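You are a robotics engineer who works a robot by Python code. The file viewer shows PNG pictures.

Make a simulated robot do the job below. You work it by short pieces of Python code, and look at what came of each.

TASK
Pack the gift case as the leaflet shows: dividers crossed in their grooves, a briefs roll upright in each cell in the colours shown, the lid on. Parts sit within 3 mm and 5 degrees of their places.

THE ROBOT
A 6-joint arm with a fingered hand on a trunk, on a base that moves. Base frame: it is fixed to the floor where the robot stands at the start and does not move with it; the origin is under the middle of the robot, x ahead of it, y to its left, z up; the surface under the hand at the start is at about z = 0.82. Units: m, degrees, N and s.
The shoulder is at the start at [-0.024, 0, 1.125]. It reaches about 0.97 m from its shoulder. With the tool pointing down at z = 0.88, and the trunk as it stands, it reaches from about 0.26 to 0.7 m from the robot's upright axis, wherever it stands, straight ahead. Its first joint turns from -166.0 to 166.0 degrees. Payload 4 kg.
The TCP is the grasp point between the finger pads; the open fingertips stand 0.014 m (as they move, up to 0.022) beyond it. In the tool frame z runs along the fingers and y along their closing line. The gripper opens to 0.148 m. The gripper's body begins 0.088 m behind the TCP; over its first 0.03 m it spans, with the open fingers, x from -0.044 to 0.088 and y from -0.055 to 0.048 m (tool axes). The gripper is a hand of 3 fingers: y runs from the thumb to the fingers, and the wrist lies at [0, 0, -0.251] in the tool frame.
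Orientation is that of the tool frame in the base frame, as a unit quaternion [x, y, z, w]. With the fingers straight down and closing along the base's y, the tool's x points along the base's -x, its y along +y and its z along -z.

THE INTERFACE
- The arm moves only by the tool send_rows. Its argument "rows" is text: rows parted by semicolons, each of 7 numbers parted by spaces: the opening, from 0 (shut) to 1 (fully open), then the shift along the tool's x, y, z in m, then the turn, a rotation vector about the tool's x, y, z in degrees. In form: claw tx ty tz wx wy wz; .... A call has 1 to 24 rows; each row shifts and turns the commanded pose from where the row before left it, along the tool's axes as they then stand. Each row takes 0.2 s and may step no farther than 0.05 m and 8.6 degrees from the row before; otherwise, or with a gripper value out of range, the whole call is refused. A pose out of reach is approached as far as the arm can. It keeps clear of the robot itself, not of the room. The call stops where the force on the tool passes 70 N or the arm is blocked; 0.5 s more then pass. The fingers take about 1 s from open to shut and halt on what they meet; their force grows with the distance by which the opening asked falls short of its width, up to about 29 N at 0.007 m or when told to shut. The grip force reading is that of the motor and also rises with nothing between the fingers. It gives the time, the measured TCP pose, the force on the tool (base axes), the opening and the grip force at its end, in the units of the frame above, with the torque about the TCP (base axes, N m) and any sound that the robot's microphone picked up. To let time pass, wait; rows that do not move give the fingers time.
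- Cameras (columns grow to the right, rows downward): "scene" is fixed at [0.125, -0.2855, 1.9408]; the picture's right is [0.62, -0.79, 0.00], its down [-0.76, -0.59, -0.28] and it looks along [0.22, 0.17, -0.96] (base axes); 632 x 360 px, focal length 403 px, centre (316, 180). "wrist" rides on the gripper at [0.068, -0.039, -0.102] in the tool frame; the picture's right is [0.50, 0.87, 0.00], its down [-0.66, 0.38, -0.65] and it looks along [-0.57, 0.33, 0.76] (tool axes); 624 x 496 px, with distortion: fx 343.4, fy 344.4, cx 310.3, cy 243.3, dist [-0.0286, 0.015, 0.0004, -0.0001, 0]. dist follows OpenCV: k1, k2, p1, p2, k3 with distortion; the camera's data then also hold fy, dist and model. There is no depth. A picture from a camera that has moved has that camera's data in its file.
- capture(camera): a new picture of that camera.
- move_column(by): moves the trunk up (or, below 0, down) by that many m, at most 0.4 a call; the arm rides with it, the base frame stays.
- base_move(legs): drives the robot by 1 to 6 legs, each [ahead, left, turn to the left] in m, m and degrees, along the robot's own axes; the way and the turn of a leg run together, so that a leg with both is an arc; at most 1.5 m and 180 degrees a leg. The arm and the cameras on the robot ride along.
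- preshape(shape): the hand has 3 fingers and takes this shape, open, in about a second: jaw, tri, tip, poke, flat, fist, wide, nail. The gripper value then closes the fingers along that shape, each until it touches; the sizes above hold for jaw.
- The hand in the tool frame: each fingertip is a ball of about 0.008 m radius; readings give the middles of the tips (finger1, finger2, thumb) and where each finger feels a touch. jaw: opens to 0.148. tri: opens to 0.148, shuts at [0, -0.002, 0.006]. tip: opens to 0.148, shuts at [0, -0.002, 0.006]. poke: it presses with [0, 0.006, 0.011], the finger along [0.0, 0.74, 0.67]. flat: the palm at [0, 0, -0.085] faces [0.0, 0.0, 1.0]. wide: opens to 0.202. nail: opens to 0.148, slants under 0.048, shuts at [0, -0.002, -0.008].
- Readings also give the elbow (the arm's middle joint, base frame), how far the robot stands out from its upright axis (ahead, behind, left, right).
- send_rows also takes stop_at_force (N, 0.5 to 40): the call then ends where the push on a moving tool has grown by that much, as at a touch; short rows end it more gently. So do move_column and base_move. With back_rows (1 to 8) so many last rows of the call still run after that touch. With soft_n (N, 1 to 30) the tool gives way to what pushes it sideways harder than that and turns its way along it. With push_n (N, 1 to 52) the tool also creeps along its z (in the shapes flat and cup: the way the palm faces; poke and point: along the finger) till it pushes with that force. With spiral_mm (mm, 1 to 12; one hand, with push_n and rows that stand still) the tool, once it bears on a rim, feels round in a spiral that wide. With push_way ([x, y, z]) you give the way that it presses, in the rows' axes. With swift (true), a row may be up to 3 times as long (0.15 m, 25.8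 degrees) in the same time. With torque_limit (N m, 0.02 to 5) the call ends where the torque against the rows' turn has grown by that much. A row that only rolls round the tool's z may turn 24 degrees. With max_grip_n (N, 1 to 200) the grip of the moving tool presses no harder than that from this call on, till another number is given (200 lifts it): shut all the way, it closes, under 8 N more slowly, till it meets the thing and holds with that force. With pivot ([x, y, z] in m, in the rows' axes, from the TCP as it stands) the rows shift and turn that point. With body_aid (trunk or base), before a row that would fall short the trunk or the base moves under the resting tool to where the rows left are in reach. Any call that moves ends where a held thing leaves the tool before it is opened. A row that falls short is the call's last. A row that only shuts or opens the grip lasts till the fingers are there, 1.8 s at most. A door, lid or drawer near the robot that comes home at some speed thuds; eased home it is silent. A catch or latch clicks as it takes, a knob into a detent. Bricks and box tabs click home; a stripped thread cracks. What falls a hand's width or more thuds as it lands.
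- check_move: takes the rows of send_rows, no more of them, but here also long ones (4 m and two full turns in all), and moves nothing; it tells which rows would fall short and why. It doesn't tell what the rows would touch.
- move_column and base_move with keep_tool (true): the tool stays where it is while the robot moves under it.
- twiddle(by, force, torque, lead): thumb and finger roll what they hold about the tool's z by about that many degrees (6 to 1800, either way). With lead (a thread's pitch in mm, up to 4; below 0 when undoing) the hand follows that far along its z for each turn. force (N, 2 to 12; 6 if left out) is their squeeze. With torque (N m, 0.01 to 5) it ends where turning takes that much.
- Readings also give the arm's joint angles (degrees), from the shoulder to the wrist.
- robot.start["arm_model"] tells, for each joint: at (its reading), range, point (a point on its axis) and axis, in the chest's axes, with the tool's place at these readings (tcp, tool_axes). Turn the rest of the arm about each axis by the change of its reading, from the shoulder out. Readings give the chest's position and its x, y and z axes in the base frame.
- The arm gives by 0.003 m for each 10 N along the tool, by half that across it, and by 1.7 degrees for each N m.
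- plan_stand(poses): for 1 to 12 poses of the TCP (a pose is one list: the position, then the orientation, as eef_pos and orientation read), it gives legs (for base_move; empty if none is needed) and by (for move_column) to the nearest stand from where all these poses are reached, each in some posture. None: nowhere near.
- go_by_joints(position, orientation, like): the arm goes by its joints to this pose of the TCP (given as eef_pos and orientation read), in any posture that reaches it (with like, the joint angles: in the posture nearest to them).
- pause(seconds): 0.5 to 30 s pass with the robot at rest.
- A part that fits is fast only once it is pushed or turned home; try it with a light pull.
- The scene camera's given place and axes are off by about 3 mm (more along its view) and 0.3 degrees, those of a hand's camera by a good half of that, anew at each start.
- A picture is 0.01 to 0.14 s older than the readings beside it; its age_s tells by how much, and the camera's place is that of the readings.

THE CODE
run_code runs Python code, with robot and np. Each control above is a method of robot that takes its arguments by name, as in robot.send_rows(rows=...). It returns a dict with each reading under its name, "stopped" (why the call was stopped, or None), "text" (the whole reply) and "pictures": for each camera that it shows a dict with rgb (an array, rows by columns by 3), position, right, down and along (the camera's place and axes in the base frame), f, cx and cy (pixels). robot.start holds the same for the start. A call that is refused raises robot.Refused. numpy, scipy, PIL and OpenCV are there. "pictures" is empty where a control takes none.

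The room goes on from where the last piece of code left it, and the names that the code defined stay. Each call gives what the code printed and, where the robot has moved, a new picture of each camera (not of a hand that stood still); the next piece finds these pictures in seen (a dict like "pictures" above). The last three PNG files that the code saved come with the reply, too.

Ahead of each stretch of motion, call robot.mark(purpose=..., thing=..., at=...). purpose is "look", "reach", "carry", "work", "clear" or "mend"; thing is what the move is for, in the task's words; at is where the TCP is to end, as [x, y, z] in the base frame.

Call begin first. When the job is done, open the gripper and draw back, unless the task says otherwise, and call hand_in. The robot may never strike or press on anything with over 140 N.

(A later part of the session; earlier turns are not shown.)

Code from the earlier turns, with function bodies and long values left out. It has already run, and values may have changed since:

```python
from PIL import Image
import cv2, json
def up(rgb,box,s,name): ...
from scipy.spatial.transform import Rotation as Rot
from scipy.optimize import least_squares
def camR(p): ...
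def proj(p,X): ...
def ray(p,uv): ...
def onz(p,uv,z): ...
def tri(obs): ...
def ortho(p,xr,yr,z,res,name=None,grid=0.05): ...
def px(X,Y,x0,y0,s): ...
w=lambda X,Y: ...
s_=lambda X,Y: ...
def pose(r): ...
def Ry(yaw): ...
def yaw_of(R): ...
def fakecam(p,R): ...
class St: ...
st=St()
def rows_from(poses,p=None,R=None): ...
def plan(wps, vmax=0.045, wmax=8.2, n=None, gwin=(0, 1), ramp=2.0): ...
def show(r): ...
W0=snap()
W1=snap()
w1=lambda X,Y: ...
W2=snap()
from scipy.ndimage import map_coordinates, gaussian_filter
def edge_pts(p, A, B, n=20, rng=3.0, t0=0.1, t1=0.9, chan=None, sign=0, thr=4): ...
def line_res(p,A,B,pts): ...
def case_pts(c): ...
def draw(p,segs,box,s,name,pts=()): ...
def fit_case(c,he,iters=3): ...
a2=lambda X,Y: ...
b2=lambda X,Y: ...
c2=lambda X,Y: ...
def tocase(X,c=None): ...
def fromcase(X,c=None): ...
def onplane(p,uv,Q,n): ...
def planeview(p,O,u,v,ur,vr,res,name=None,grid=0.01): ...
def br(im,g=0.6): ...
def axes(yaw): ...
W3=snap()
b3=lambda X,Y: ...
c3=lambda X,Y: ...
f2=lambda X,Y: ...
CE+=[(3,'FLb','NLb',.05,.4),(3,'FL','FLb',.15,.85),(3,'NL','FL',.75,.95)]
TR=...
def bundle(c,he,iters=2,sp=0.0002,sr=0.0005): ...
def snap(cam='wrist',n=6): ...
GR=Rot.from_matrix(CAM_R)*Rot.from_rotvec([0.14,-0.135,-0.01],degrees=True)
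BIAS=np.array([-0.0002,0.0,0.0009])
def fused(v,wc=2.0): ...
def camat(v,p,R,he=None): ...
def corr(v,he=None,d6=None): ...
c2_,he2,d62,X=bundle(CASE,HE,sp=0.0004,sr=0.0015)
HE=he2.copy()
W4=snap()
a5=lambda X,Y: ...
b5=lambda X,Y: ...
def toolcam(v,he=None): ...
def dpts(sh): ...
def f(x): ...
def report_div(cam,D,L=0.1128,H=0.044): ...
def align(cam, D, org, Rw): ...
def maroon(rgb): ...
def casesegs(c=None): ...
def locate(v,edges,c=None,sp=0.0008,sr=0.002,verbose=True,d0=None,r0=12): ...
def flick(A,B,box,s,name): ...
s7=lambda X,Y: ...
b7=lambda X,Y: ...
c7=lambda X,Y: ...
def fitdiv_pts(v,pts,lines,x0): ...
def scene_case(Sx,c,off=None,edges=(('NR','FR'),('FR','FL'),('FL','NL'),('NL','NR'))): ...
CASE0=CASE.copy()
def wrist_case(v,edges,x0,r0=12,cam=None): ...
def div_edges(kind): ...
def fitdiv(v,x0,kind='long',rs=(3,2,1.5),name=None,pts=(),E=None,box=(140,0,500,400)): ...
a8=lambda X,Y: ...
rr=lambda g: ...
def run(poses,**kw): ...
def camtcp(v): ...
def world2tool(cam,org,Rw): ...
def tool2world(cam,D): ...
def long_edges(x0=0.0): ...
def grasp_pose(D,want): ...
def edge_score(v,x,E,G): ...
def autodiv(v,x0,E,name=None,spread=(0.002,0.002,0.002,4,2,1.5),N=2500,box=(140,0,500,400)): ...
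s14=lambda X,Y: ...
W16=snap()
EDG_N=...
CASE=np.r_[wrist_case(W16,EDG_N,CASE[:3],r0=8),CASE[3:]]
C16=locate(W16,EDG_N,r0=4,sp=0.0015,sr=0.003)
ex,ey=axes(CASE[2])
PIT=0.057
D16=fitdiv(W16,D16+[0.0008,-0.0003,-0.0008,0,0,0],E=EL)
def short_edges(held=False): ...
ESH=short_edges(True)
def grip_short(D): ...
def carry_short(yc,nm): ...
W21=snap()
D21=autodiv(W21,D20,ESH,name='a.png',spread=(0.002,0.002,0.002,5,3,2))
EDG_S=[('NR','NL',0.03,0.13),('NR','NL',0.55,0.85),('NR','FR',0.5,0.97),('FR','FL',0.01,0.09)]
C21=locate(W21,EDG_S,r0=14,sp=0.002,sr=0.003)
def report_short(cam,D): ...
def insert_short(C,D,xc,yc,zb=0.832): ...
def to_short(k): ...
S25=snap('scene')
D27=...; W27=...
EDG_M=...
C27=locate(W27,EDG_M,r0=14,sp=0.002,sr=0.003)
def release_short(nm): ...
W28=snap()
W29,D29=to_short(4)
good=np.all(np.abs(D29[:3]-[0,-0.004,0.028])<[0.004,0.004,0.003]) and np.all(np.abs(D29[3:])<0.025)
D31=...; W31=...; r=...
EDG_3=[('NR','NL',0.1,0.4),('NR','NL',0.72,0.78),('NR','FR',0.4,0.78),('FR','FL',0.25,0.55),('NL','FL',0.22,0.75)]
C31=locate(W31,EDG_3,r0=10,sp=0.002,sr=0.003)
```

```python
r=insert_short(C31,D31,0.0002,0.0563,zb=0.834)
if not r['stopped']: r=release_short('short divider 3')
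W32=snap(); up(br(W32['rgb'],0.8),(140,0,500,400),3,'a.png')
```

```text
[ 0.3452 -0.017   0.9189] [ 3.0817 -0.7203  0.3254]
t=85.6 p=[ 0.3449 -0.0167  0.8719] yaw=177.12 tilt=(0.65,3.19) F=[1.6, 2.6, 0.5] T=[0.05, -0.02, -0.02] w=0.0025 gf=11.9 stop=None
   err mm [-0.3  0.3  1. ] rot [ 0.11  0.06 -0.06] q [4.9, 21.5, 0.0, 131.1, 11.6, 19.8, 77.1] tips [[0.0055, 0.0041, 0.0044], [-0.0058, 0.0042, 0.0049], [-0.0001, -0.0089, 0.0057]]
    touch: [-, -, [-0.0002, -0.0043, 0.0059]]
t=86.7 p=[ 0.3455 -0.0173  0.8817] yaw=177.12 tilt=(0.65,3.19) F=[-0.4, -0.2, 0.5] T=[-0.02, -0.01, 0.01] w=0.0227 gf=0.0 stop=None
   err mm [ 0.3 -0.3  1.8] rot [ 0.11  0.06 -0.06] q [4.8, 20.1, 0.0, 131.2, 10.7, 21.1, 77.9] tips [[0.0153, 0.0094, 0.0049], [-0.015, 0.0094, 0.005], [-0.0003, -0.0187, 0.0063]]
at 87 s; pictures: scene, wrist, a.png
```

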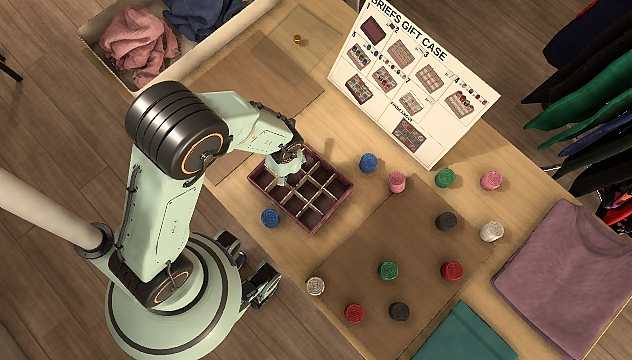

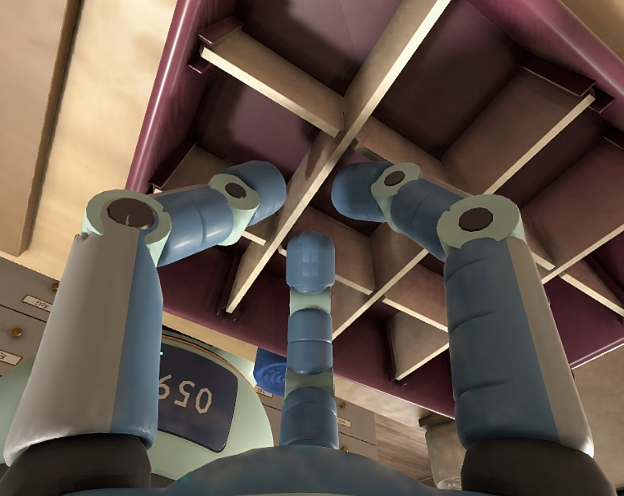

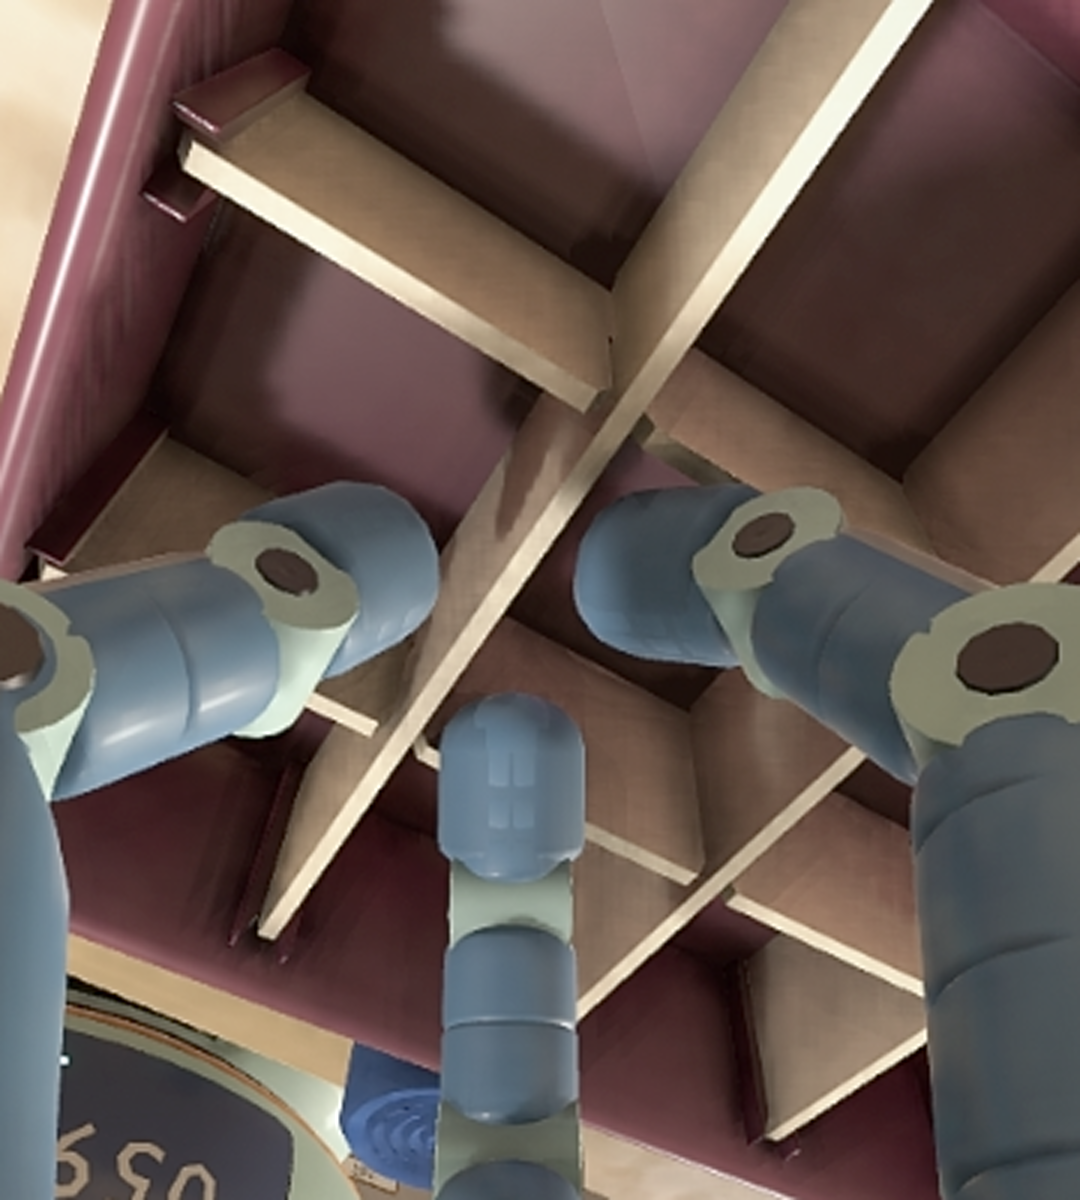

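```python
GROUPS=[([W0,W1,W2,W3],[[e[1:] for e in CE if e[0]==i] for i in range(4)]),([W16,W21,W27,W31],[EDG_N,EDG_S,EDG_M,[('NR','NL',0.1,0.4),('NR','FR',0.4,0.78),('FR','FL',0.25,0.55),('NL','FL',0.22,0.75)]])]
allv=[v for g in GROUPS for v in g[0]]
for v in (W16,W21): # bookkeeping offset that was rebased later
    v['cmd']=(v['cmd'][0]+[-0.0018,0,0],v['cmd'][1]); v.pop('fz',None)
cams0=[corr(W0,None,d62[0]),corr(W1,None,d62[1]),corr(W2,None,d62[2]),corr(W3,None,d62[3]),C16,C21,C27,C31]
ED=[]; k=0
for gi,(vs,es) in enumerate(GROUPS):
    P=case_pts([CASE0,CASE][gi])
    for v,ee in zip(vs,es):
        for a,b,t0,t1 in ee: ED.append((gi,k,a,b,edge_pts(cams0[k],P[a],P[b],16,2,t0,t1,chan=np.array([-0.3,1,-0.3]),thr=5)))
        k+=1
X0=np.array([tri([(cams0[i],uv) for i,uv in t])[0] for t in TR]); nv=8
def f(x,det=False):
    dims=x[:4]; cp=x[4:10].reshape(2,3); he=x[10:16]; dd=x[16:16+6*nv].reshape(-1,6); X=x[16+6*nv:].reshape(-1,3)
    cams=[corr(v,he,d) for v,d in zip(allv,dd)]; Ps=[case_pts(np.r_[c,dims]) for c in cp]
    r=[line_res(cams[k],Ps[gi][a],Ps[gi][b],e)/0.5 for gi,k,a,b,e in ED]
    q=[np.concatenate([(proj(cams[i],Xk)-uv)/0.35 for i,uv in t]) for Xk,t in zip(X,TR)]
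    return np.concatenate(r+q+[he[:3]/0.0018,he[3:]/0.004,(dd[:,:3]/0.0005).ravel(),(dd[:,3:]/0.0016).ravel()])
o=least_squares(f,np.r_[CASE[3:],CASE0[:3],CASE[:3],HE,np.zeros(6*nv),X0.ravel()],loss='soft_l1',x_scale='jac')
x=o.x; sd=np.sqrt(np.diag(np.linalg.inv(o.jac.T@o.jac)))
print('dims',x[:4],'cases',x[4:10],'he',x[10:16]*1000,'sd',sd[10:16]*1000,'cost',o.cost); print((x[16:16+6*nv].reshape(-1,6)*1000).round(1))
print('tool-frame shift of camera',GR.apply(x[10:13]-HE[:3])*1000)
for D in (D16,D21,D27,D31):
    T0=toolcam(W16); T1=toolcam(W16,x[10:16]); Pm=Rot.from_rotvec(D[3:]).apply([0,0,0.006-D[2]])+D[:3]
    print((T1['position']+camR(T1).T@camR(T0)@(Pm-T0['position']))*1000)
BA=x.copy()
```

```text
dims [0.0891 0.1174 0.8206 0.8787] cases [ 0.3546 -0.088  -7.897   0.3428 -0.0699 -3.1007] he [ 0.6801  0.7103  0.6393 -3.4594 -3.2051 -6.9391] sd [0.614  1.3725 1.5414 1.2479 1.7486 2.2811] cost 60.16383091804198
[[ 0.2  0.2 -0.9  0.   0.3 -1.7]
 [-0.2 -1.1  0.1 -0.5  1.2  1. ]
 [ 0.1  0.3 -0.2  0.6 -0.7  1.2]
 [-0.1 -0.  -0.8  0.6  1.7 -0.7]
 [ 0.2  0.2 -0.3  0.8  0.6  2.2]
 [-0.  -0.7  0.5 -0.3  0.4  0.5]
 [-0.2  0.2  0.9 -8.7  3.1 -1.5]
 [ 0.1  0.1  0.5  0.3  5.6 -0.6]]
tool-frame shift of camera [ 0.583   2.0619 -0.0028]
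[-20.1378  -1.8008   5.8161]
[ 0.8839 -2.4265  5.8787]
[ 1.5131 -3.0981  5.8798]
[ 0.2054 -2.3002  5.8703]
at 87 s; pictures: none, as the robot has not moved
```

```python
HE=BA[10:16].copy(); CASE0=np.r_[BA[4:7],BA[:4]]; CASE=np.r_[BA[7:10],BA[:4]]; DD=BA[16:64].reshape(-1,6)
CB=[corr(v,None,d) for v,d in zip(allv,DD)]; ex,ey=axes(CASE[2])
from scipy.spatial import ConvexHull
TH=np.linspace(0,2*np.pi,120,endpoint=False)
def cyl_pts(c,r,z0,z1,ch=0.002,Rw=None):
    prof=[(r-ch,z0),(r,z0+ch),(r,z1-ch),(r-ch,z1)]
    X=np.concatenate([np.c_[a*np.cos(TH),a*np.sin(TH),np.full(len(TH),z)] for a,z in prof])
    if Rw is not None: X=Rw.apply(X-[0,0,z1])+[0,0,z1]
    return X+[c[0],c[1],0]
def hull(cam,X):
    uv=proj(cam,X); return uv[ConvexHull(uv).vertices]
def resamp(Hh,n):
    Q=np.vstack([Hh,Hh[:1]]); s=np.r_[0,np.cumsum(np.linalg.norm(np.diff(Q,axis=0),axis=1))]; t=np.linspace(0,s[-1],n,endpoint=False)
    U=np.c_[np.interp(t,s,Q[:,0]),np.interp(t,s,Q[:,1])]; d=np.roll(U,-1,0)-np.roll(U,1,0); d/=np.linalg.norm(d,axis=1,keepdims=True)
    return U,np.c_[d[:,1],-d[:,0]]
def sdist(Hh,U):
    e=np.roll(Hh,-1,0)-Hh; n=np.c_[e[:,1],-e[:,0]]; n/=np.linalg.norm(n,axis=1,keepdims=True)+1e-12
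    return np.max(np.einsum('ijk,jk->ij',U[:,None]-Hh[None],n),axis=1)
def feat(rgb):
    L=np.log(rgb.astype(float)+12); m=L.mean(2,keepdims=True); return np.concatenate([(L-m)*3,m*1.0],2)
def sil_edges(cam,Hh,rng,n=60,mask=None,thr=0.05):
    if 'ft' not in cam: cam['ft']=feat(cam['rgb'])
    F=cam['ft']; U,N=resamp(Hh,n); s=np.arange(-rng-1,rng+1.01,0.125); out=[]
    for u,m in zip(U,N):
        if not(2<u[0]<F.shape[1]-3 and 2<u[1]<F.shape[0]-3): continue
        if mask is not None and mask[int(u[1]),int(u[0])]: continue
        q=u+s[:,None]*m; prof=np.stack([map_coordinates(F[...,c],[q[:,1],q[:,0]],order=1,mode='nearest') for c in range(4)],-1)
        g=np.linalg.norm(np.gradient(gaussian_filter(prof,(4,0)),s,axis=0),axis=1); g[:8]=0; g[-8:]=0; k=int(np.argmax(g))
        if g[k]<thr or k<=8 or k>=len(s)-9: continue
        out.append(u+s[k]*m)
    return np.array(out).reshape(-1,2)
def fit_roll(cams,x0,free,rs=(6,3,2),masks=None,ch=0.002):
    x=np.array(x0,float); fr=np.array(free)
    for rg in rs:
        E=[sil_edges(c,hull(c,cyl_pts(x[:2],*x[2:],ch)),rg,mask=None if masks is None else masks[i]) for i,c in enumerate(cams)]
        def f(y):
            z=x.copy(); z[fr]=y; X=cyl_pts(z[:2],*z[2:],ch); return np.concatenate([sdist(hull(c,X),e)/0.4 for c,e in zip(cams,E) if len(e)])
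        o=least_squares(f,x[fr],loss='cauchy',x_scale=0.001,diff_step=None); x[fr]=o.x
    return x,len(o.fun),float(np.median(np.abs(o.fun))*0.4)
def draw_rolls(cam,xs,name,box=None,s=2,ch=0.002):
    segs=[]
    box=box or (0,0,cam['rgb'].shape[1],cam['rgb'].shape[0]); im=draw(cam,[],box,s,None)
    for x in xs:
        Hh=hull(cam,cyl_pts(x[:2],*x[2:],ch)); cv2.polylines(im,[np.round(((Hh-box[:2]+0.5)*s-0.5)*16).astype(np.int32)],True,(0,255,255),1,cv2.LINE_AA,4)
    Image.fromarray(im).save(name)
c=onz(CB[0],(458,139),0.872); xb=fit_roll([CB[0],CB[1],CB[2],CB[3]],[c[0],c[1],0.023,0.8206,0.872],[0,1,2,4]); print('near blue',xb)
c=onz(CB[1],(243,296),0.872); xb2=fit_roll([CB[0],CB[1]],[c[0],c[1],0.023,0.8206,0.872],[0,1,2,4]); print('far blue',xb2)
c=onz(CB[1],(173,308),0.876); xp=fit_roll([CB[0],CB[1]],[c[0],c[1],0.023,0.8206,0.872],[0,1,2,3,4]); print('pink',xp)
c=onz(CB[4],(94,96),0.872); xb3=fit_roll([CB[4]],[c[0],c[1],xb[0][2],0.8206,xb[0][4]],[0,1,2,4],rs=(10,5,3,2)); print('near blue now',xb3)
draw_rolls(CB[4],[xb3[0]],'a.png',(20,0,200,160),6); draw_rolls(CB[0],[xb[0],xb2[0],xp[0]],'b.png',(70,0,500,300),3)
```

```text
near blue (array([ 0.2248, -0.0725,  0.023 ,  0.8206,  0.8682]), 208, 0.35569198046983574)
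far blue (array([ 0.5126, -0.1846,  0.0225,  0.8206,  0.8683]), 120, 0.2550671323892418)
pink (array([ 0.5114, -0.2792,  0.0237,  0.8307,  0.8756]), 86, 0.5864011122070539)
near blue now (array([ 0.2149, -0.0685,  0.0235,  0.8206,  0.866 ]), 60, 0.13300222732686326)
at 87 s; pictures: a.png, b.png
```

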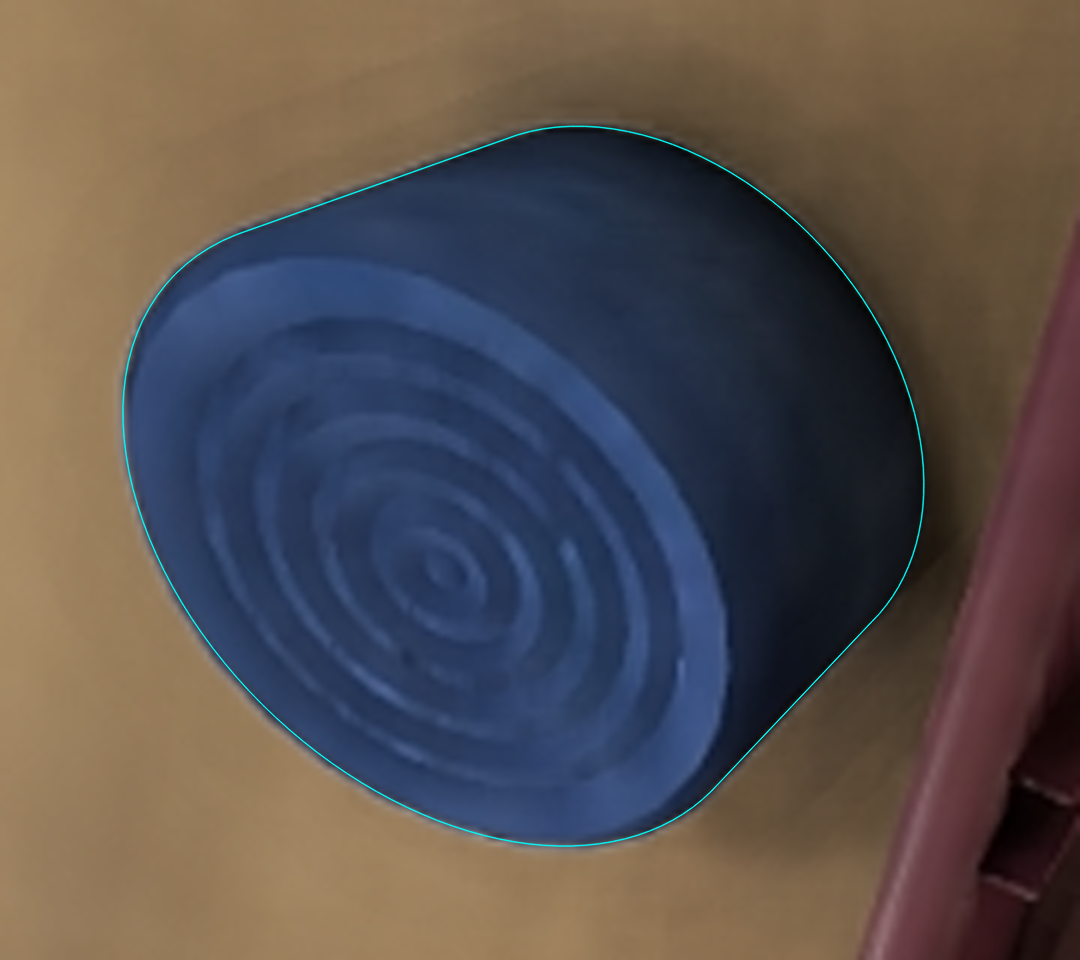

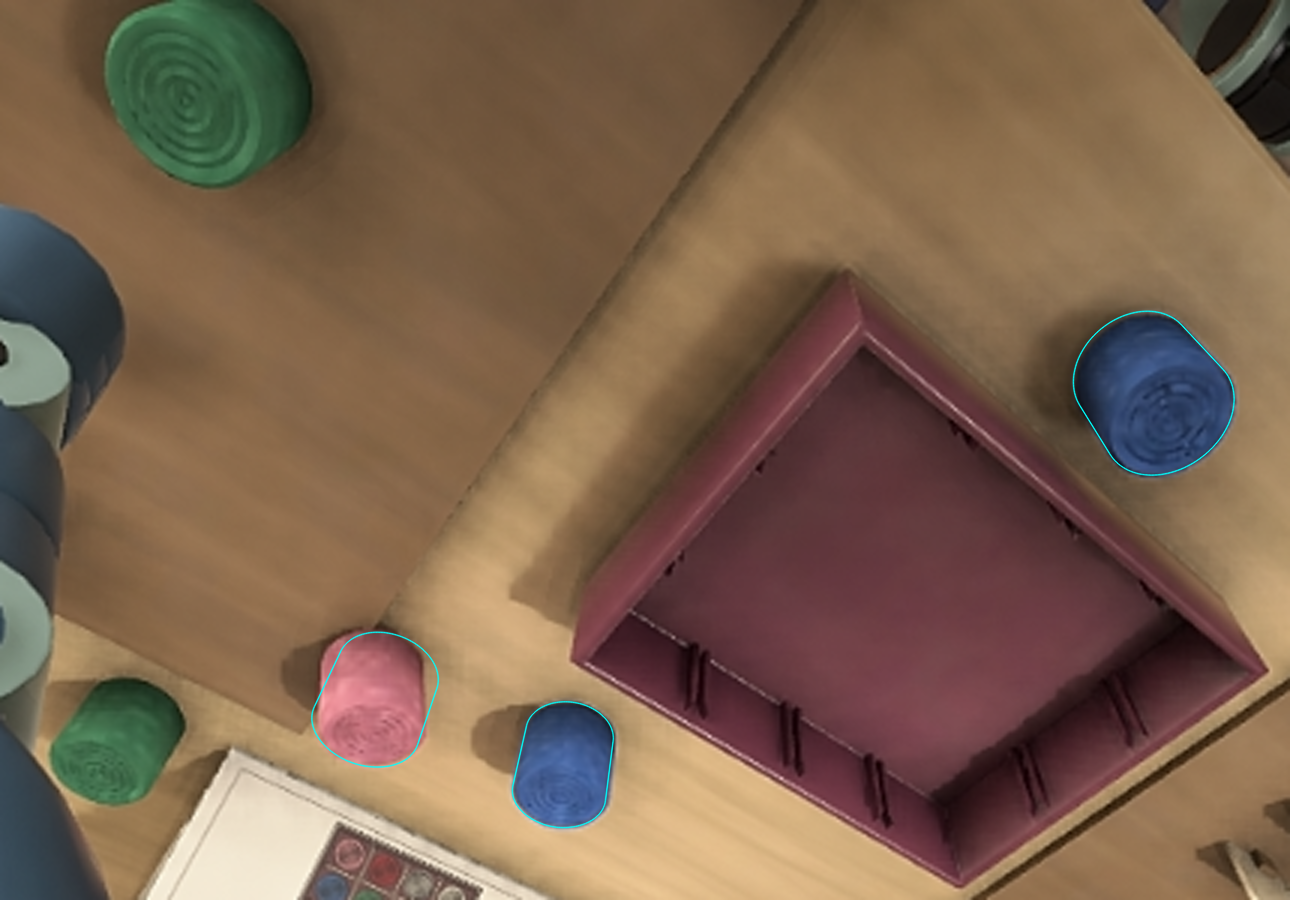

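```python
RR=0.0232; RH=0.047; ZT=0.8206; ZM=0.8266; CH=0.003
def fr_(cams,uv,ci,z0,**k):
    c=onz(cams[ci],uv,z0+RH); return fit_roll(cams,[c[0],c[1],RR,z0,z0+RH],[0,1],ch=CH,**k)
g_near=fr_([CB[0]],(132,33),0,ZM); g_far=fr_([CB[0],CB[1]],(102,256),0,ZT); b_far=fr_([CB[0],CB[1]],(257,263),0,ZT); b_near=fr_([CB[4]],(94,96),0,ZT)
for a in (g_near,g_far,b_far,b_near): print(a)
S32=snap('scene')
def scam(v,d):
    M=Rot.from_rotvec(d[3:]).as_matrix()@camR(v).T; c=dict(v); c.update(position=v['position']+d[:3],right=M[:,0],down=M[:,1],along=M[:,2],cx=v['cx']-0.5,cy=v['cy']-0.5); c.pop('ft',None); return c
known=[g_near[0],g_far[0],b_far[0],b_near[0]]
s25=lambda X,Y:px(X,Y,240,125,8); a0=lambda X,Y:px(X,Y,150,75,10)
Pc=case_pts(CASE)
pts=[(Pc['FL'],s25(403,57)),(Pc['FR'],s25(914,478)),(Pc['NL'],s25(53,419)),(fromcase([0.0285,0.110,0.8715]),s25(299,198)),(fromcase([-0.0285,0.110,0.8715]),s25(187,313)),(fromcase([0.0285,-0.057,0.8715]),s25(656,499)),(fromcase([-0.0285,-0.057,0.8715]),s25(546,617))]
d=np.zeros(6)
for rg in (4,2,1.5):
    c=scam(S25,d); E=[sil_edges(c,hull(c,cyl_pts(x[:2],*x[2:],CH)),rg,40) for x in known]
    def f(d):
        c=scam(S25,d); return np.concatenate([sdist(hull(c,cyl_pts(x[:2],*x[2:],CH)),e)/1.0 for x,e in zip(known,E)]+[(proj(c,X)-uv)/0.3 for X,uv in pts]+[d[:3]/0.004,d[3:]/0.006])
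    o=least_squares(f,d,loss='soft_l1',x_scale=0.001); d=o.x
SD=d; print(d[:3]*1000,np.degrees(d[3:])); SC=scam(S25,SD); print([ (proj(SC,X)-uv).round(1).tolist() for X,uv in pts])
guess=dict(blueF=((368,161),ZT),pinkT=((397,180),ZT+0.003),greenF=((447,176),ZT),pinkF=((494,179),ZT),darkF=((448,220),ZM),whiteT=((494,229),ZT+0.003),greenN=((388,270),ZM),redF=((454,270),ZM),whiteN=((315,286),ZM),redN=((354,313),ZM),darkN=((400,311),ZM),blueN=((269,218),ZT))
ROLL={}
for n,(uv,z0) in guess.items():
    x,k,e=fr_([SC],uv,0,z0,rs=(3,2,1.5)); ROLL[n]=x; print(n,x,k,round(e,2),'radius',np.hypot(x[0],x[1]).round(3))
draw_rolls(SC,ROLL.values(),'a.png',(250,140,520,335),4.5,CH)
up(S25['rgb'],(425,155,515,250),11,'b.png')
```

```text
(array([ 0.2995, -0.401 ,  0.0232,  0.8266,  0.8736]), 49, 0.23216517193964203)
(array([ 0.6107, -0.3825,  0.0232,  0.8206,  0.8676]), 120, 0.25875782481117166)
(array([ 0.5129, -0.1848,  0.0232,  0.8206,  0.8676]), 120, 0.40574865499935203)
(array([ 0.2151, -0.068 ,  0.0232,  0.8206,  0.8676]), 60, 0.37645552760463874)
[ 0.1636 -1.0273  1.7788] [-0.3685 -0.2447  0.024 ]
[[-0.5, -0.0], [-0.8, -0.0], [-0.3, -0.1], [0.2, -0.1], [0.3, -0.1], [0.2, 0.0], [0.2, 0.5]]
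blueF [ 0.5125 -0.1839  0.0232  0.8206  0.8676] 60 0.23 radius 0.545
pinkT [ 0.5157 -0.2786  0.0232  0.8236  0.8706] 47 0.51 radius 0.586
greenF [ 0.6107 -0.3818  0.0232  0.8206  0.8676] 60 0.27 radius 0.72
pinkF [ 0.6855 -0.4896  0.0232  0.8206  0.8676] 59 0.17 radius 0.842
darkF [ 0.5061 -0.4518  0.0232  0.8266  0.8736] 59 0.24 radius 0.678
whiteT [ 0.5628 -0.5657  0.0232  0.8236  0.8706] 57 0.35 radius 0.798
greenN [ 0.2991 -0.4023  0.0232  0.8266  0.8736] 60 0.19 radius 0.501
redF [ 0.4045 -0.5347  0.0232  0.8266  0.8736] 60 0.15 radius 0.67
whiteN [ 0.1499 -0.2755  0.0232  0.8266  0.8736] 60 0.13 radius 0.314
redN [ 0.1599 -0.3932  0.0232  0.8266  0.8736] 60 0.24 radius 0.424
darkN [ 0.2336 -0.4843  0.0232  0.8266  0.8736] 59 0.16 radius 0.538
blueN [ 0.2164 -0.0673  0.0232  0.8206  0.8676] 60 0.13 radius 0.227
at 87 s; pictures: a.png, b.png
```

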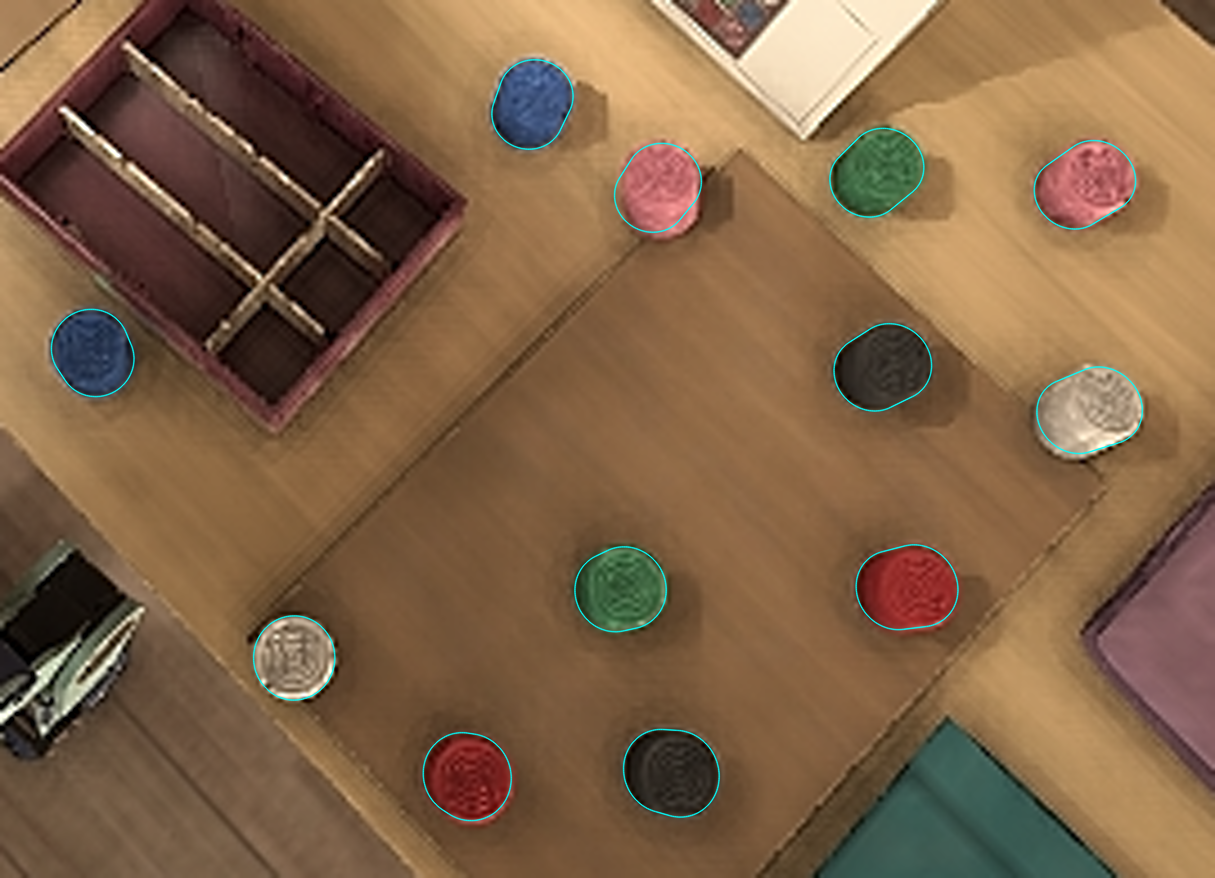

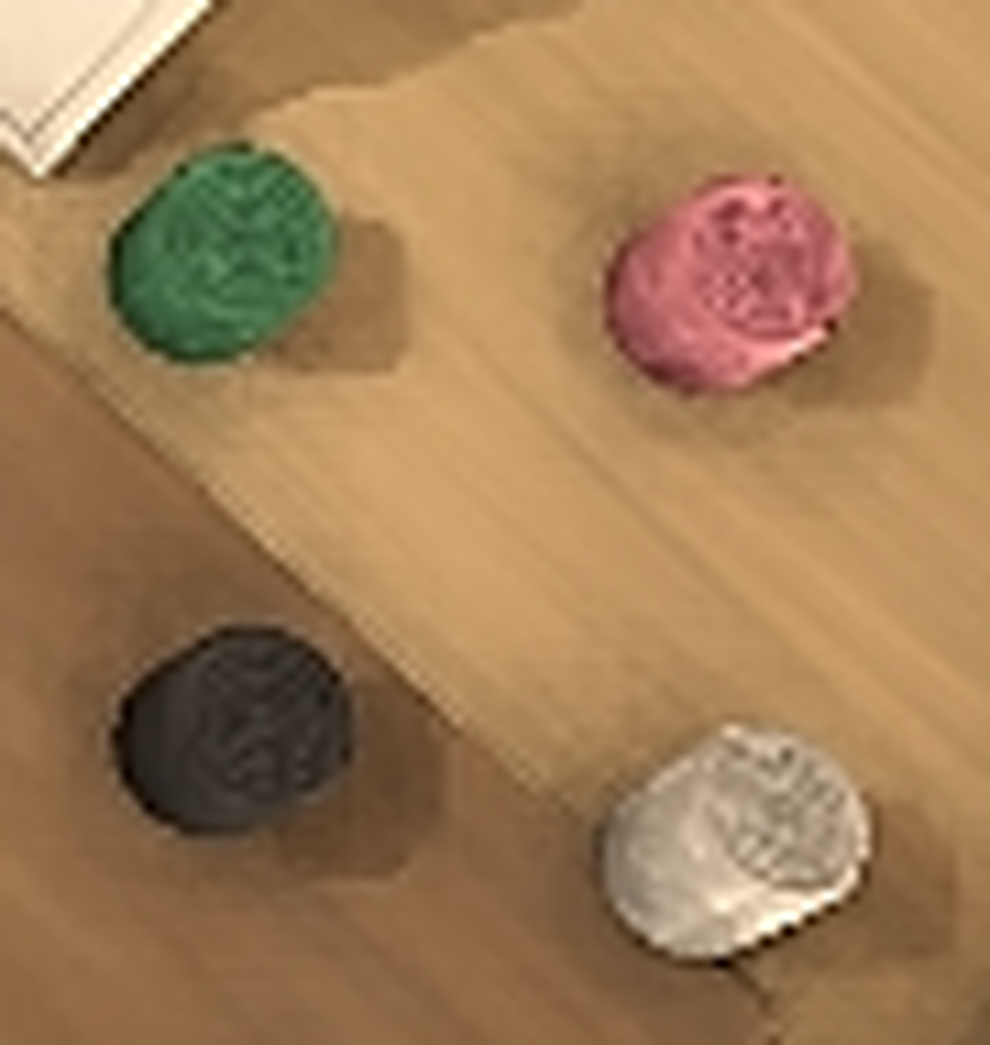

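```python
def roll_X(y):  # y: top centre xyz, tilt rotvec xy
    return cyl_pts(y[:2],RR,y[2]-RH,y[2],CH,Rot.from_rotvec([y[3],y[4],0]))
def fit_roll5(cams,y0,sig=(0.004,0.004,0.003,0.2,0.2),rs=(6,3,2),masks=None,n=70):
    y=np.array(y0,float)
    for rg in rs:
        E=[sil_edges(c,hull(c,roll_X(y)),rg if 'dist' in c else min(rg,3),n,mask=None if masks is None else masks[i]) for i,c in enumerate(cams)]
        f=lambda y:np.concatenate([sdist(hull(c,roll_X(y)),e)/0.6 for c,e in zip(cams,E) if len(e)])
        o=least_squares(lambda y:np.r_[f(y),(y-y0)/np.array(sig)],y,loss='soft_l1',x_scale=[.001,.001,.001,.02,.02]); y=o.x
    return y,len(o.fun),float(np.median(np.abs(o.fun))*0.6)
def draw_roll5(cam,ys,name,box=None,s=2):
    box=box or (0,0,cam['rgb'].shape[1],cam['rgb'].shape[0]); im=draw(cam,[],box,s,None)
    for y in ys:
        Hh=hull(cam,roll_X(y)); cv2.polylines(im,[np.round(((Hh-box[:2]+0.5)*s-0.5)*16).astype(np.int32)],True,(0,255,255),1,cv2.LINE_AA,4)
    if name: Image.fromarray(im).save(name)
    return im
yp,k,e=fit_roll5([CB[0],CB[1],SC],[0.514,-0.276,0.871,-0.17,0.0]); print(yp,np.degrees(yp[3:]),k,e)
yw,k,e=fit_roll5([SC],[0.567,-0.566,0.871,0.02,0.17],sig=(0.004,0.004,0.001,0.1,0.1)); print(yw,np.degrees(yw[3:]),k,e)
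Image.fromarray(np.hstack([draw_roll5(CB[0],[yp],None,(160,195,230,265),6),draw_roll5(CB[1],[yp],None,(140,265,210,335),6),draw_roll5(SC,[yw],None,(475,214,510,249),12)])).save('a.png')
# leaflet
q0=onz(SC,px(655,1026,320,0,6),ZT); q1=onz(SC,px(40,467,320,0,6),ZT); print('leaflet bottom',q0,q1)
u=(q1-q0)/np.linalg.norm(q1-q0); q2=onplane(SC,px(1088,574,320,0,6),q0,u); print('top right',q2,'lean',np.degrees(np.arctan2(np.hypot(*(q2-q0)[:2]),(q2-q0)[2])))
def pz(p,yaw): return list(map(float,p))+list(map(float,Ry(yaw).as_quat()))
for n,x in ROLL.items():
    t=robot.check_move(rows=rows_from([(np.array([0.35,-0.1,0.95]),Ry(-120),0.5),(np.array([x[0],x[1],0.93]),Ry(-120),0.5),(np.array([x[0],x[1],0.868]),Ry(-120),0.5)]))['text']
    print(n,t.split('fingertips')[0])
```

```text
[ 0.5143 -0.275   0.8738 -0.2676  0.0284] [-15.3315   1.6256] 215 0.24568596373855045
[ 0.5661 -0.5653  0.871  -0.0013  0.2158] [-0.0769 12.3645] 75 0.2305621888661829
leaflet bottom [ 0.6121 -0.336   0.8206] [0.6682 0.0857 0.8206]
top right [ 0.7357 -0.3524  1.1167] lean 22.83249575696084
blueF every row is in reach

pinkT every row is in reach

greenF would fall short: row 2, 3 (row 2: the arm is stretched; short by 0.02 m and 0.0 degrees; no clear posture reaches the last pose from here; it does with the base 0.1 m ahead and 0.0 to the left; it does with the tool turned by [8.0, -29.0, 0.0] degrees about the base axes; with body_aid the robot looks for a place from which the rows are in reach)

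pinkF would fall short: row 2, 3 (row 2: the arm is stretched; short by 0.147 m and 0.0 degrees; no clear posture reaches the last pose from here; it does with the base 0.141 m ahead and -0.141 to the left; with body_aid the robot looks for a place from which the rows are in reach)

darkF every row is in reach

whiteT would fall short: row 2, 3 (row 2: the arm is stretched; short by 0.103 m and 0.0 degrees; no clear posture reaches the last pose from here; it does with the base 0.141 m ahead and -0.141 to the left; with body_aid the robot looks for a place from which the rows are in reach)

greenN every row is in reach

redF every row is in reach

whiteN every row is in reach

redN every row is in reach

darkN every row is in reach

blueN would fall short: row 2, 3 (row 2: joint 3 at its end (1 is at the shoulder); short by 0.025 m and 0.0 degrees; the last pose is in reach with the trunk moved by -0.1 m; with body_aid the robot looks for a place from which the rows are in reach)
at 87 s; pictures: scene, wrist, a.png
```

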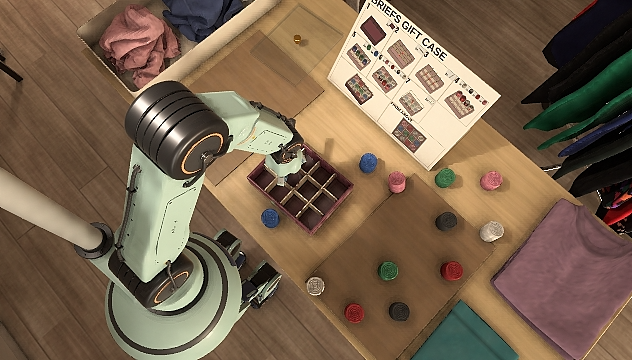

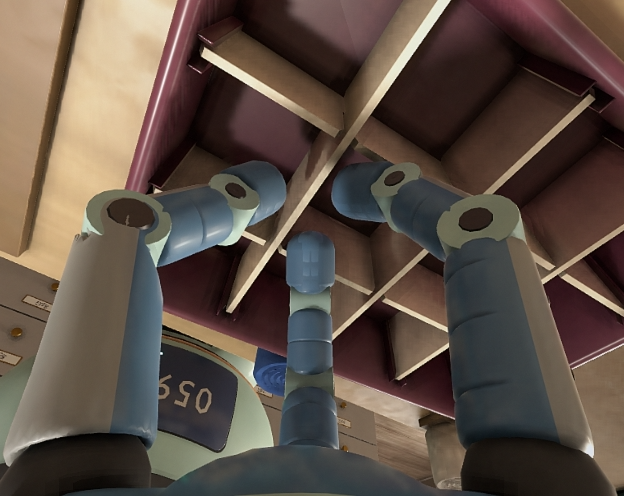

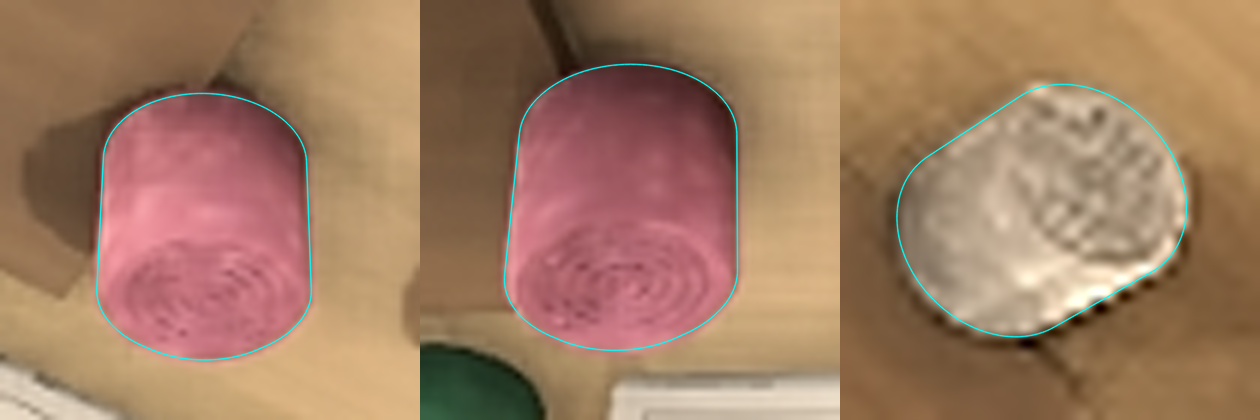

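```python
cells=[fromcase([i*PIT,j*PIT,0.89]) for i,j in((1,1.5),(-1,1.5),(-1,-1.5),(1,-1.5))]
def q(poses):
    r=robot.plan_stand(poses=poses); print(r['text'])
q([pz([0.6855,-0.4896,0.868],-120),pz([0.6855,-0.4896,0.92],-120)])
q([pz([0.6855,-0.4896,0.868],-120),pz([0.6855,-0.4896,0.92],-120),pz([0.566,-0.565,0.9],-120),pz([0.611,-0.382,0.9],-120)]+[pz(c,-120) for c in cells])
q([pz([0.611,-0.382,0.9],-120)]+[pz(c,-120) for c in cells])
q([pz([0.215,-0.068,0.868],-120)]+[pz(c,-120) for c in cells])
ortho(SC,(-0.3,0.35),(-0.6,0.4),0.8206,0.0009,'a.png',0.1)
Image.fromarray(np.hstack([br(np.ascontiguousarray(v['rgb'][::-1,::-1]),0.7) for v in (W27,W31)])).save('b.png')
Image.fromarray(np.hstack([br(v['rgb'],0.7) for v in (W2,W4)])).save('c.png')
print(st.last['text'])
```

```text
legs: [[0.15, -0.45, 0.0]]
by: -0.2
legs: [[0.15, -0.45, 0.0]]
by: -0.2
legs: [[0.15, -0.225, 0.0]]
by: -0.2
legs: []
by: -0.1
clock: 86.7
eef_pos: [0.3455, -0.0173, 0.8817]
orientation: [0.999, -0.025, 0.005, -0.028]
contact_force: [-0.4, -0.2, 0.5]
torque: [-0.02, -0.01, 0.01]
width: 0.0227
finger_force: 0.0
shape: jaw
fingertips: [[0.0153, 0.0094, 0.0049], [-0.015, 0.0094, 0.005], [-0.0003, -0.0187, 0.0063]]
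joint angles: [4.8, 20.1, 0.0, 131.2, 10.7, 21.1, 77.9]
elbow: [0.1823, -0.0163, 1.4374]
joints allow a turn about the tool's z of: [90.0, -250.0]
trunk travel left (down, up): [-0.275, 0.042]
robot x, y, heading: [-0.0012, -0.0001, 0.2]
stands out: [0.44, 0.278, 0.352, 0.26]
chest position: [-0.0546, -0.0001, 1.1296]
chest axes: [[0.9912, 0.0, -0.1322], [0.0, 1.0, 0.0], [0.1322, 0.0, 0.9912]]
at 87 s; pictures: scene, wrist, a.png, b.png, c.png
```

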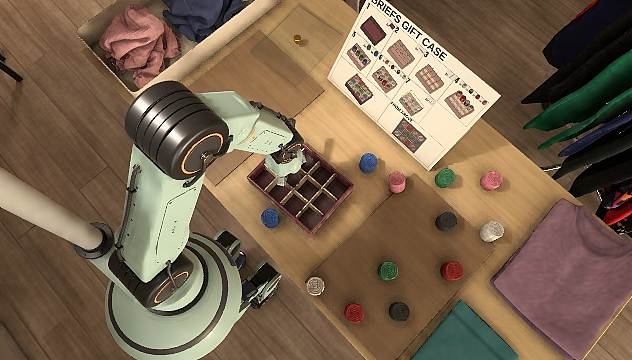

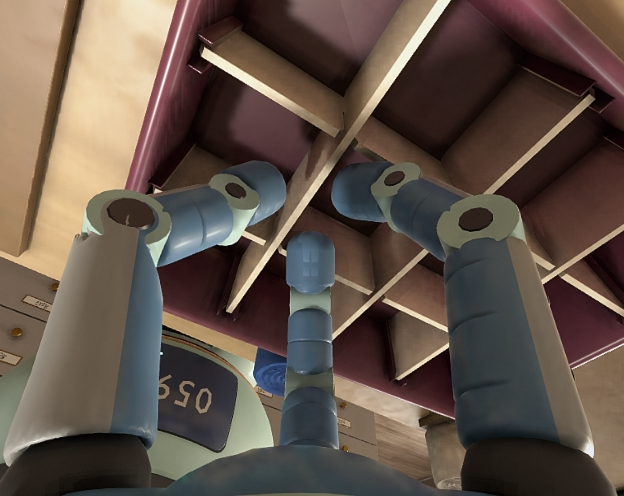

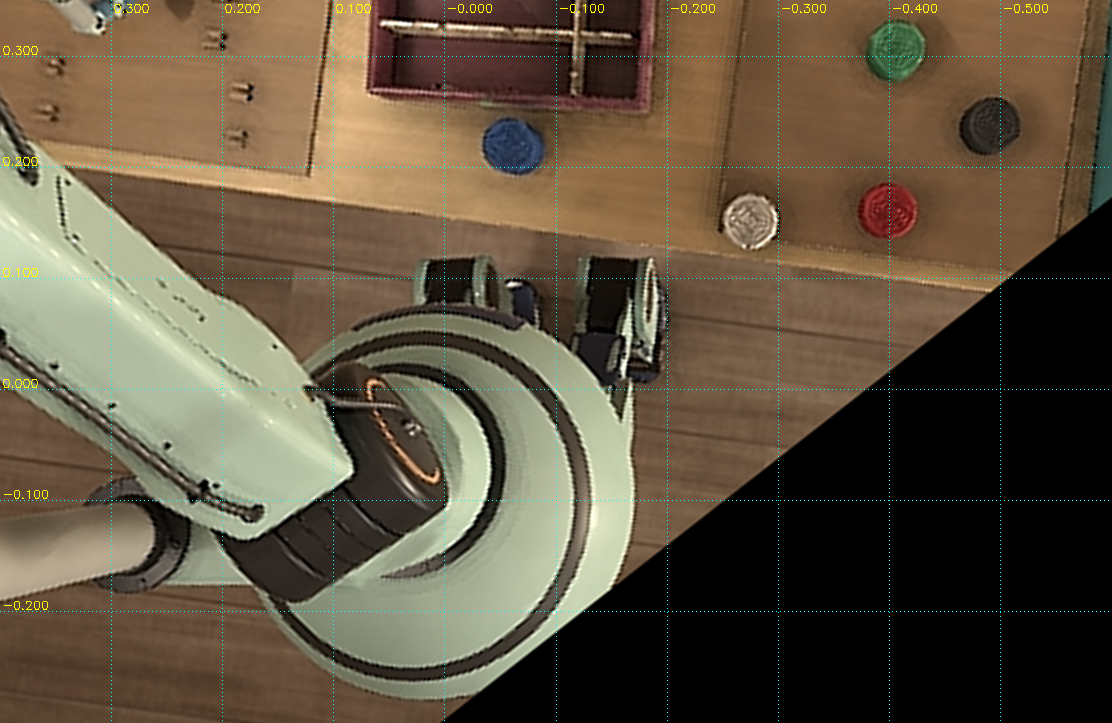

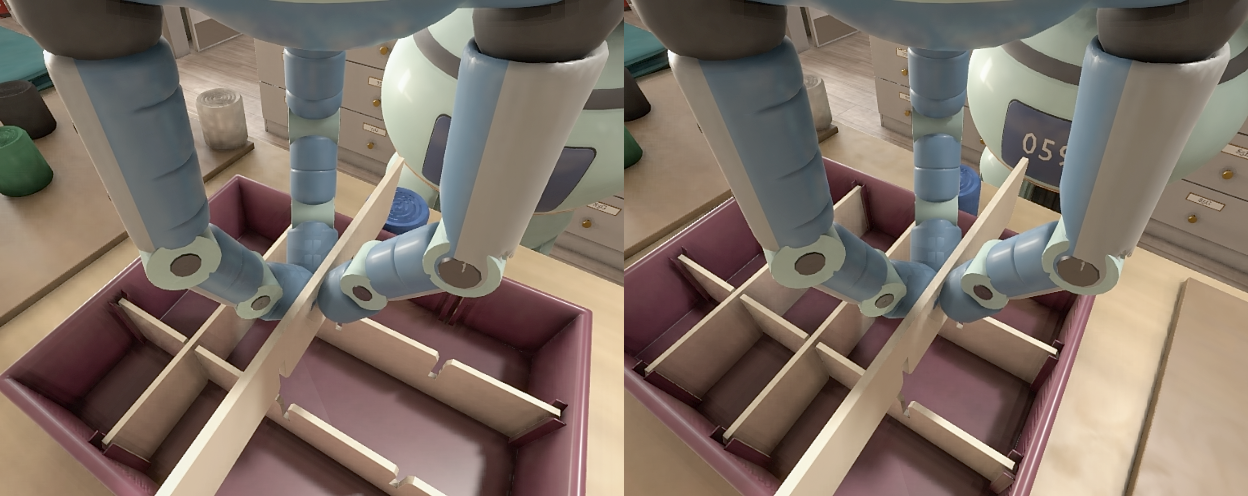

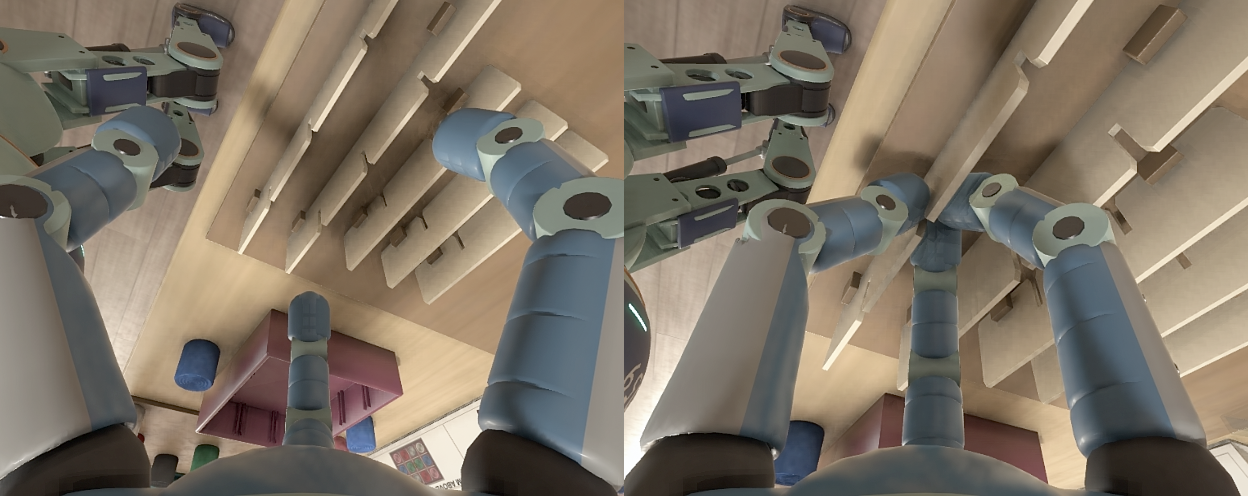

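```python
def Rtool(yaw,tilt=(0,0)): return Rot.from_rotvec([tilt[0],tilt[1],0])*Ry(yaw)
def slerp(Ra,Rb,f): return Rot.from_rotvec((Rb*Ra.inv()).as_rotvec()*f)*Ra
GZ=0.0005   # roll top this far beyond the TCP
def reach_roll(y,yaw,nm,gopen=0.45,zc=0.93,Rg=None,off=(0,0,0)):
    Rg=Rtool(yaw,y[3:]) if Rg is None else Rg
    pg=np.array(y[:3])-Rg.apply([0,0,GZ])-BIAS+off; up_=-Rg.apply([0,0,1]); p_=st.p.copy()
    robot.mark(purpose='reach',thing=nm,at=pg.tolist())
    d=pg-p_; d[2]=0; L=np.linalg.norm(d); d/=L; k=min(0.04,L*0.25)
    pl=plan([(np.r_[p_[:2],max(0.906,p_[2]+0.012)],st.R,st.g),(np.r_[p_[:2],zc]+d*k,slerp(st.R,Rg,0.12),(st.g+gopen)/2),(pg+up_*0.05-d*k*0.7,slerp(st.R,Rg,0.94),gopen),(pg+up_*0.026,Rg,gopen),(pg,Rg,gopen)],vmax=0.045,ramp=3)
    t=robot.check_move(rows=rows_from(pl[:24]))['text']
    if 'every row is in reach' not in t: print(t); return None
    return run(pl)
def fmask(v,tips=None):
    # pixels of the hand (by geometry: capsules along each finger) so edge fits skip them
    TC=toolcam(v); m=np.zeros(v['rgb'].shape[:2],np.uint8)
    for t in (v['tips'] if tips is None else tips):
        t=np.array(t); r=np.hypot(t[0],t[1]); e=np.r_[t[:2]/r,0]
        ch=[(t+[0,0,0.002],0.0085),(e*(r+0.012)+[0,0,-0.013],0.0115),(e*(0.041+0.55*(r-0.008))+[0,0,-0.042],0.0125),(e*0.034+[0,0,-0.09],0.013)]
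        for (a,ra),(b,rb) in zip(ch[:-1],ch[1:]):
            for f in np.linspace(0,1,14):
                X=a+f*(b-a); dd=(X-TC['position'])@TC['along']; u=proj(TC,X)
                if dd>0.02: cv2.circle(m,(int(u[0]),int(u[1])),int(343*(ra+f*(rb-ra))/dd*1.12),1,-1)
    m[440:]=1
    return m>0
r=reach_roll(yp,-108,'pink briefs roll')
W33=snap(); C33=corr(W33); mk=fmask(W33)
y1,k,e=fit_roll5([C33],yp,masks=[mk]); print(y1,np.degrees(y1[3:]),k,e, C33['T'][1].inv().apply(y1[:3]-C33['T'][0]))
im=draw_roll5(C33,[y1],None); im[cv2.resize(mk.astype(np.uint8),None,fx=2,fy=2)>0,0]+=30; Image.fromarray(im).save('a.png')
```

```text
t=89.9 p=[ 0.5135 -0.2753  0.8734] yaw=-108.64 tilt=(-1.76,-15.01) F=[0.3, 0.7, -0.5] T=[0.0, 0.03, 0.03] w=0.0660 gf=0.0 stop=None
   err mm [-1.  -0.4 -0. ] rot [ 0.14  0.09 -0.24] q [21.1, 43.7, 0.0, 84.4, -18.2, 42.5, 10.5] tips [[0.0353, 0.0211, 0.0058], [-0.0348, 0.021, 0.0059], [-0.0001, -0.0413, 0.006]]
[ 0.515  -0.2741  0.8735 -0.2729  0.0377] [-15.6379   2.1623] 75 0.14520926961990335 [0.0016 0.0007 0.0002]
at 90 s; pictures: scene, wrist, a.png
```

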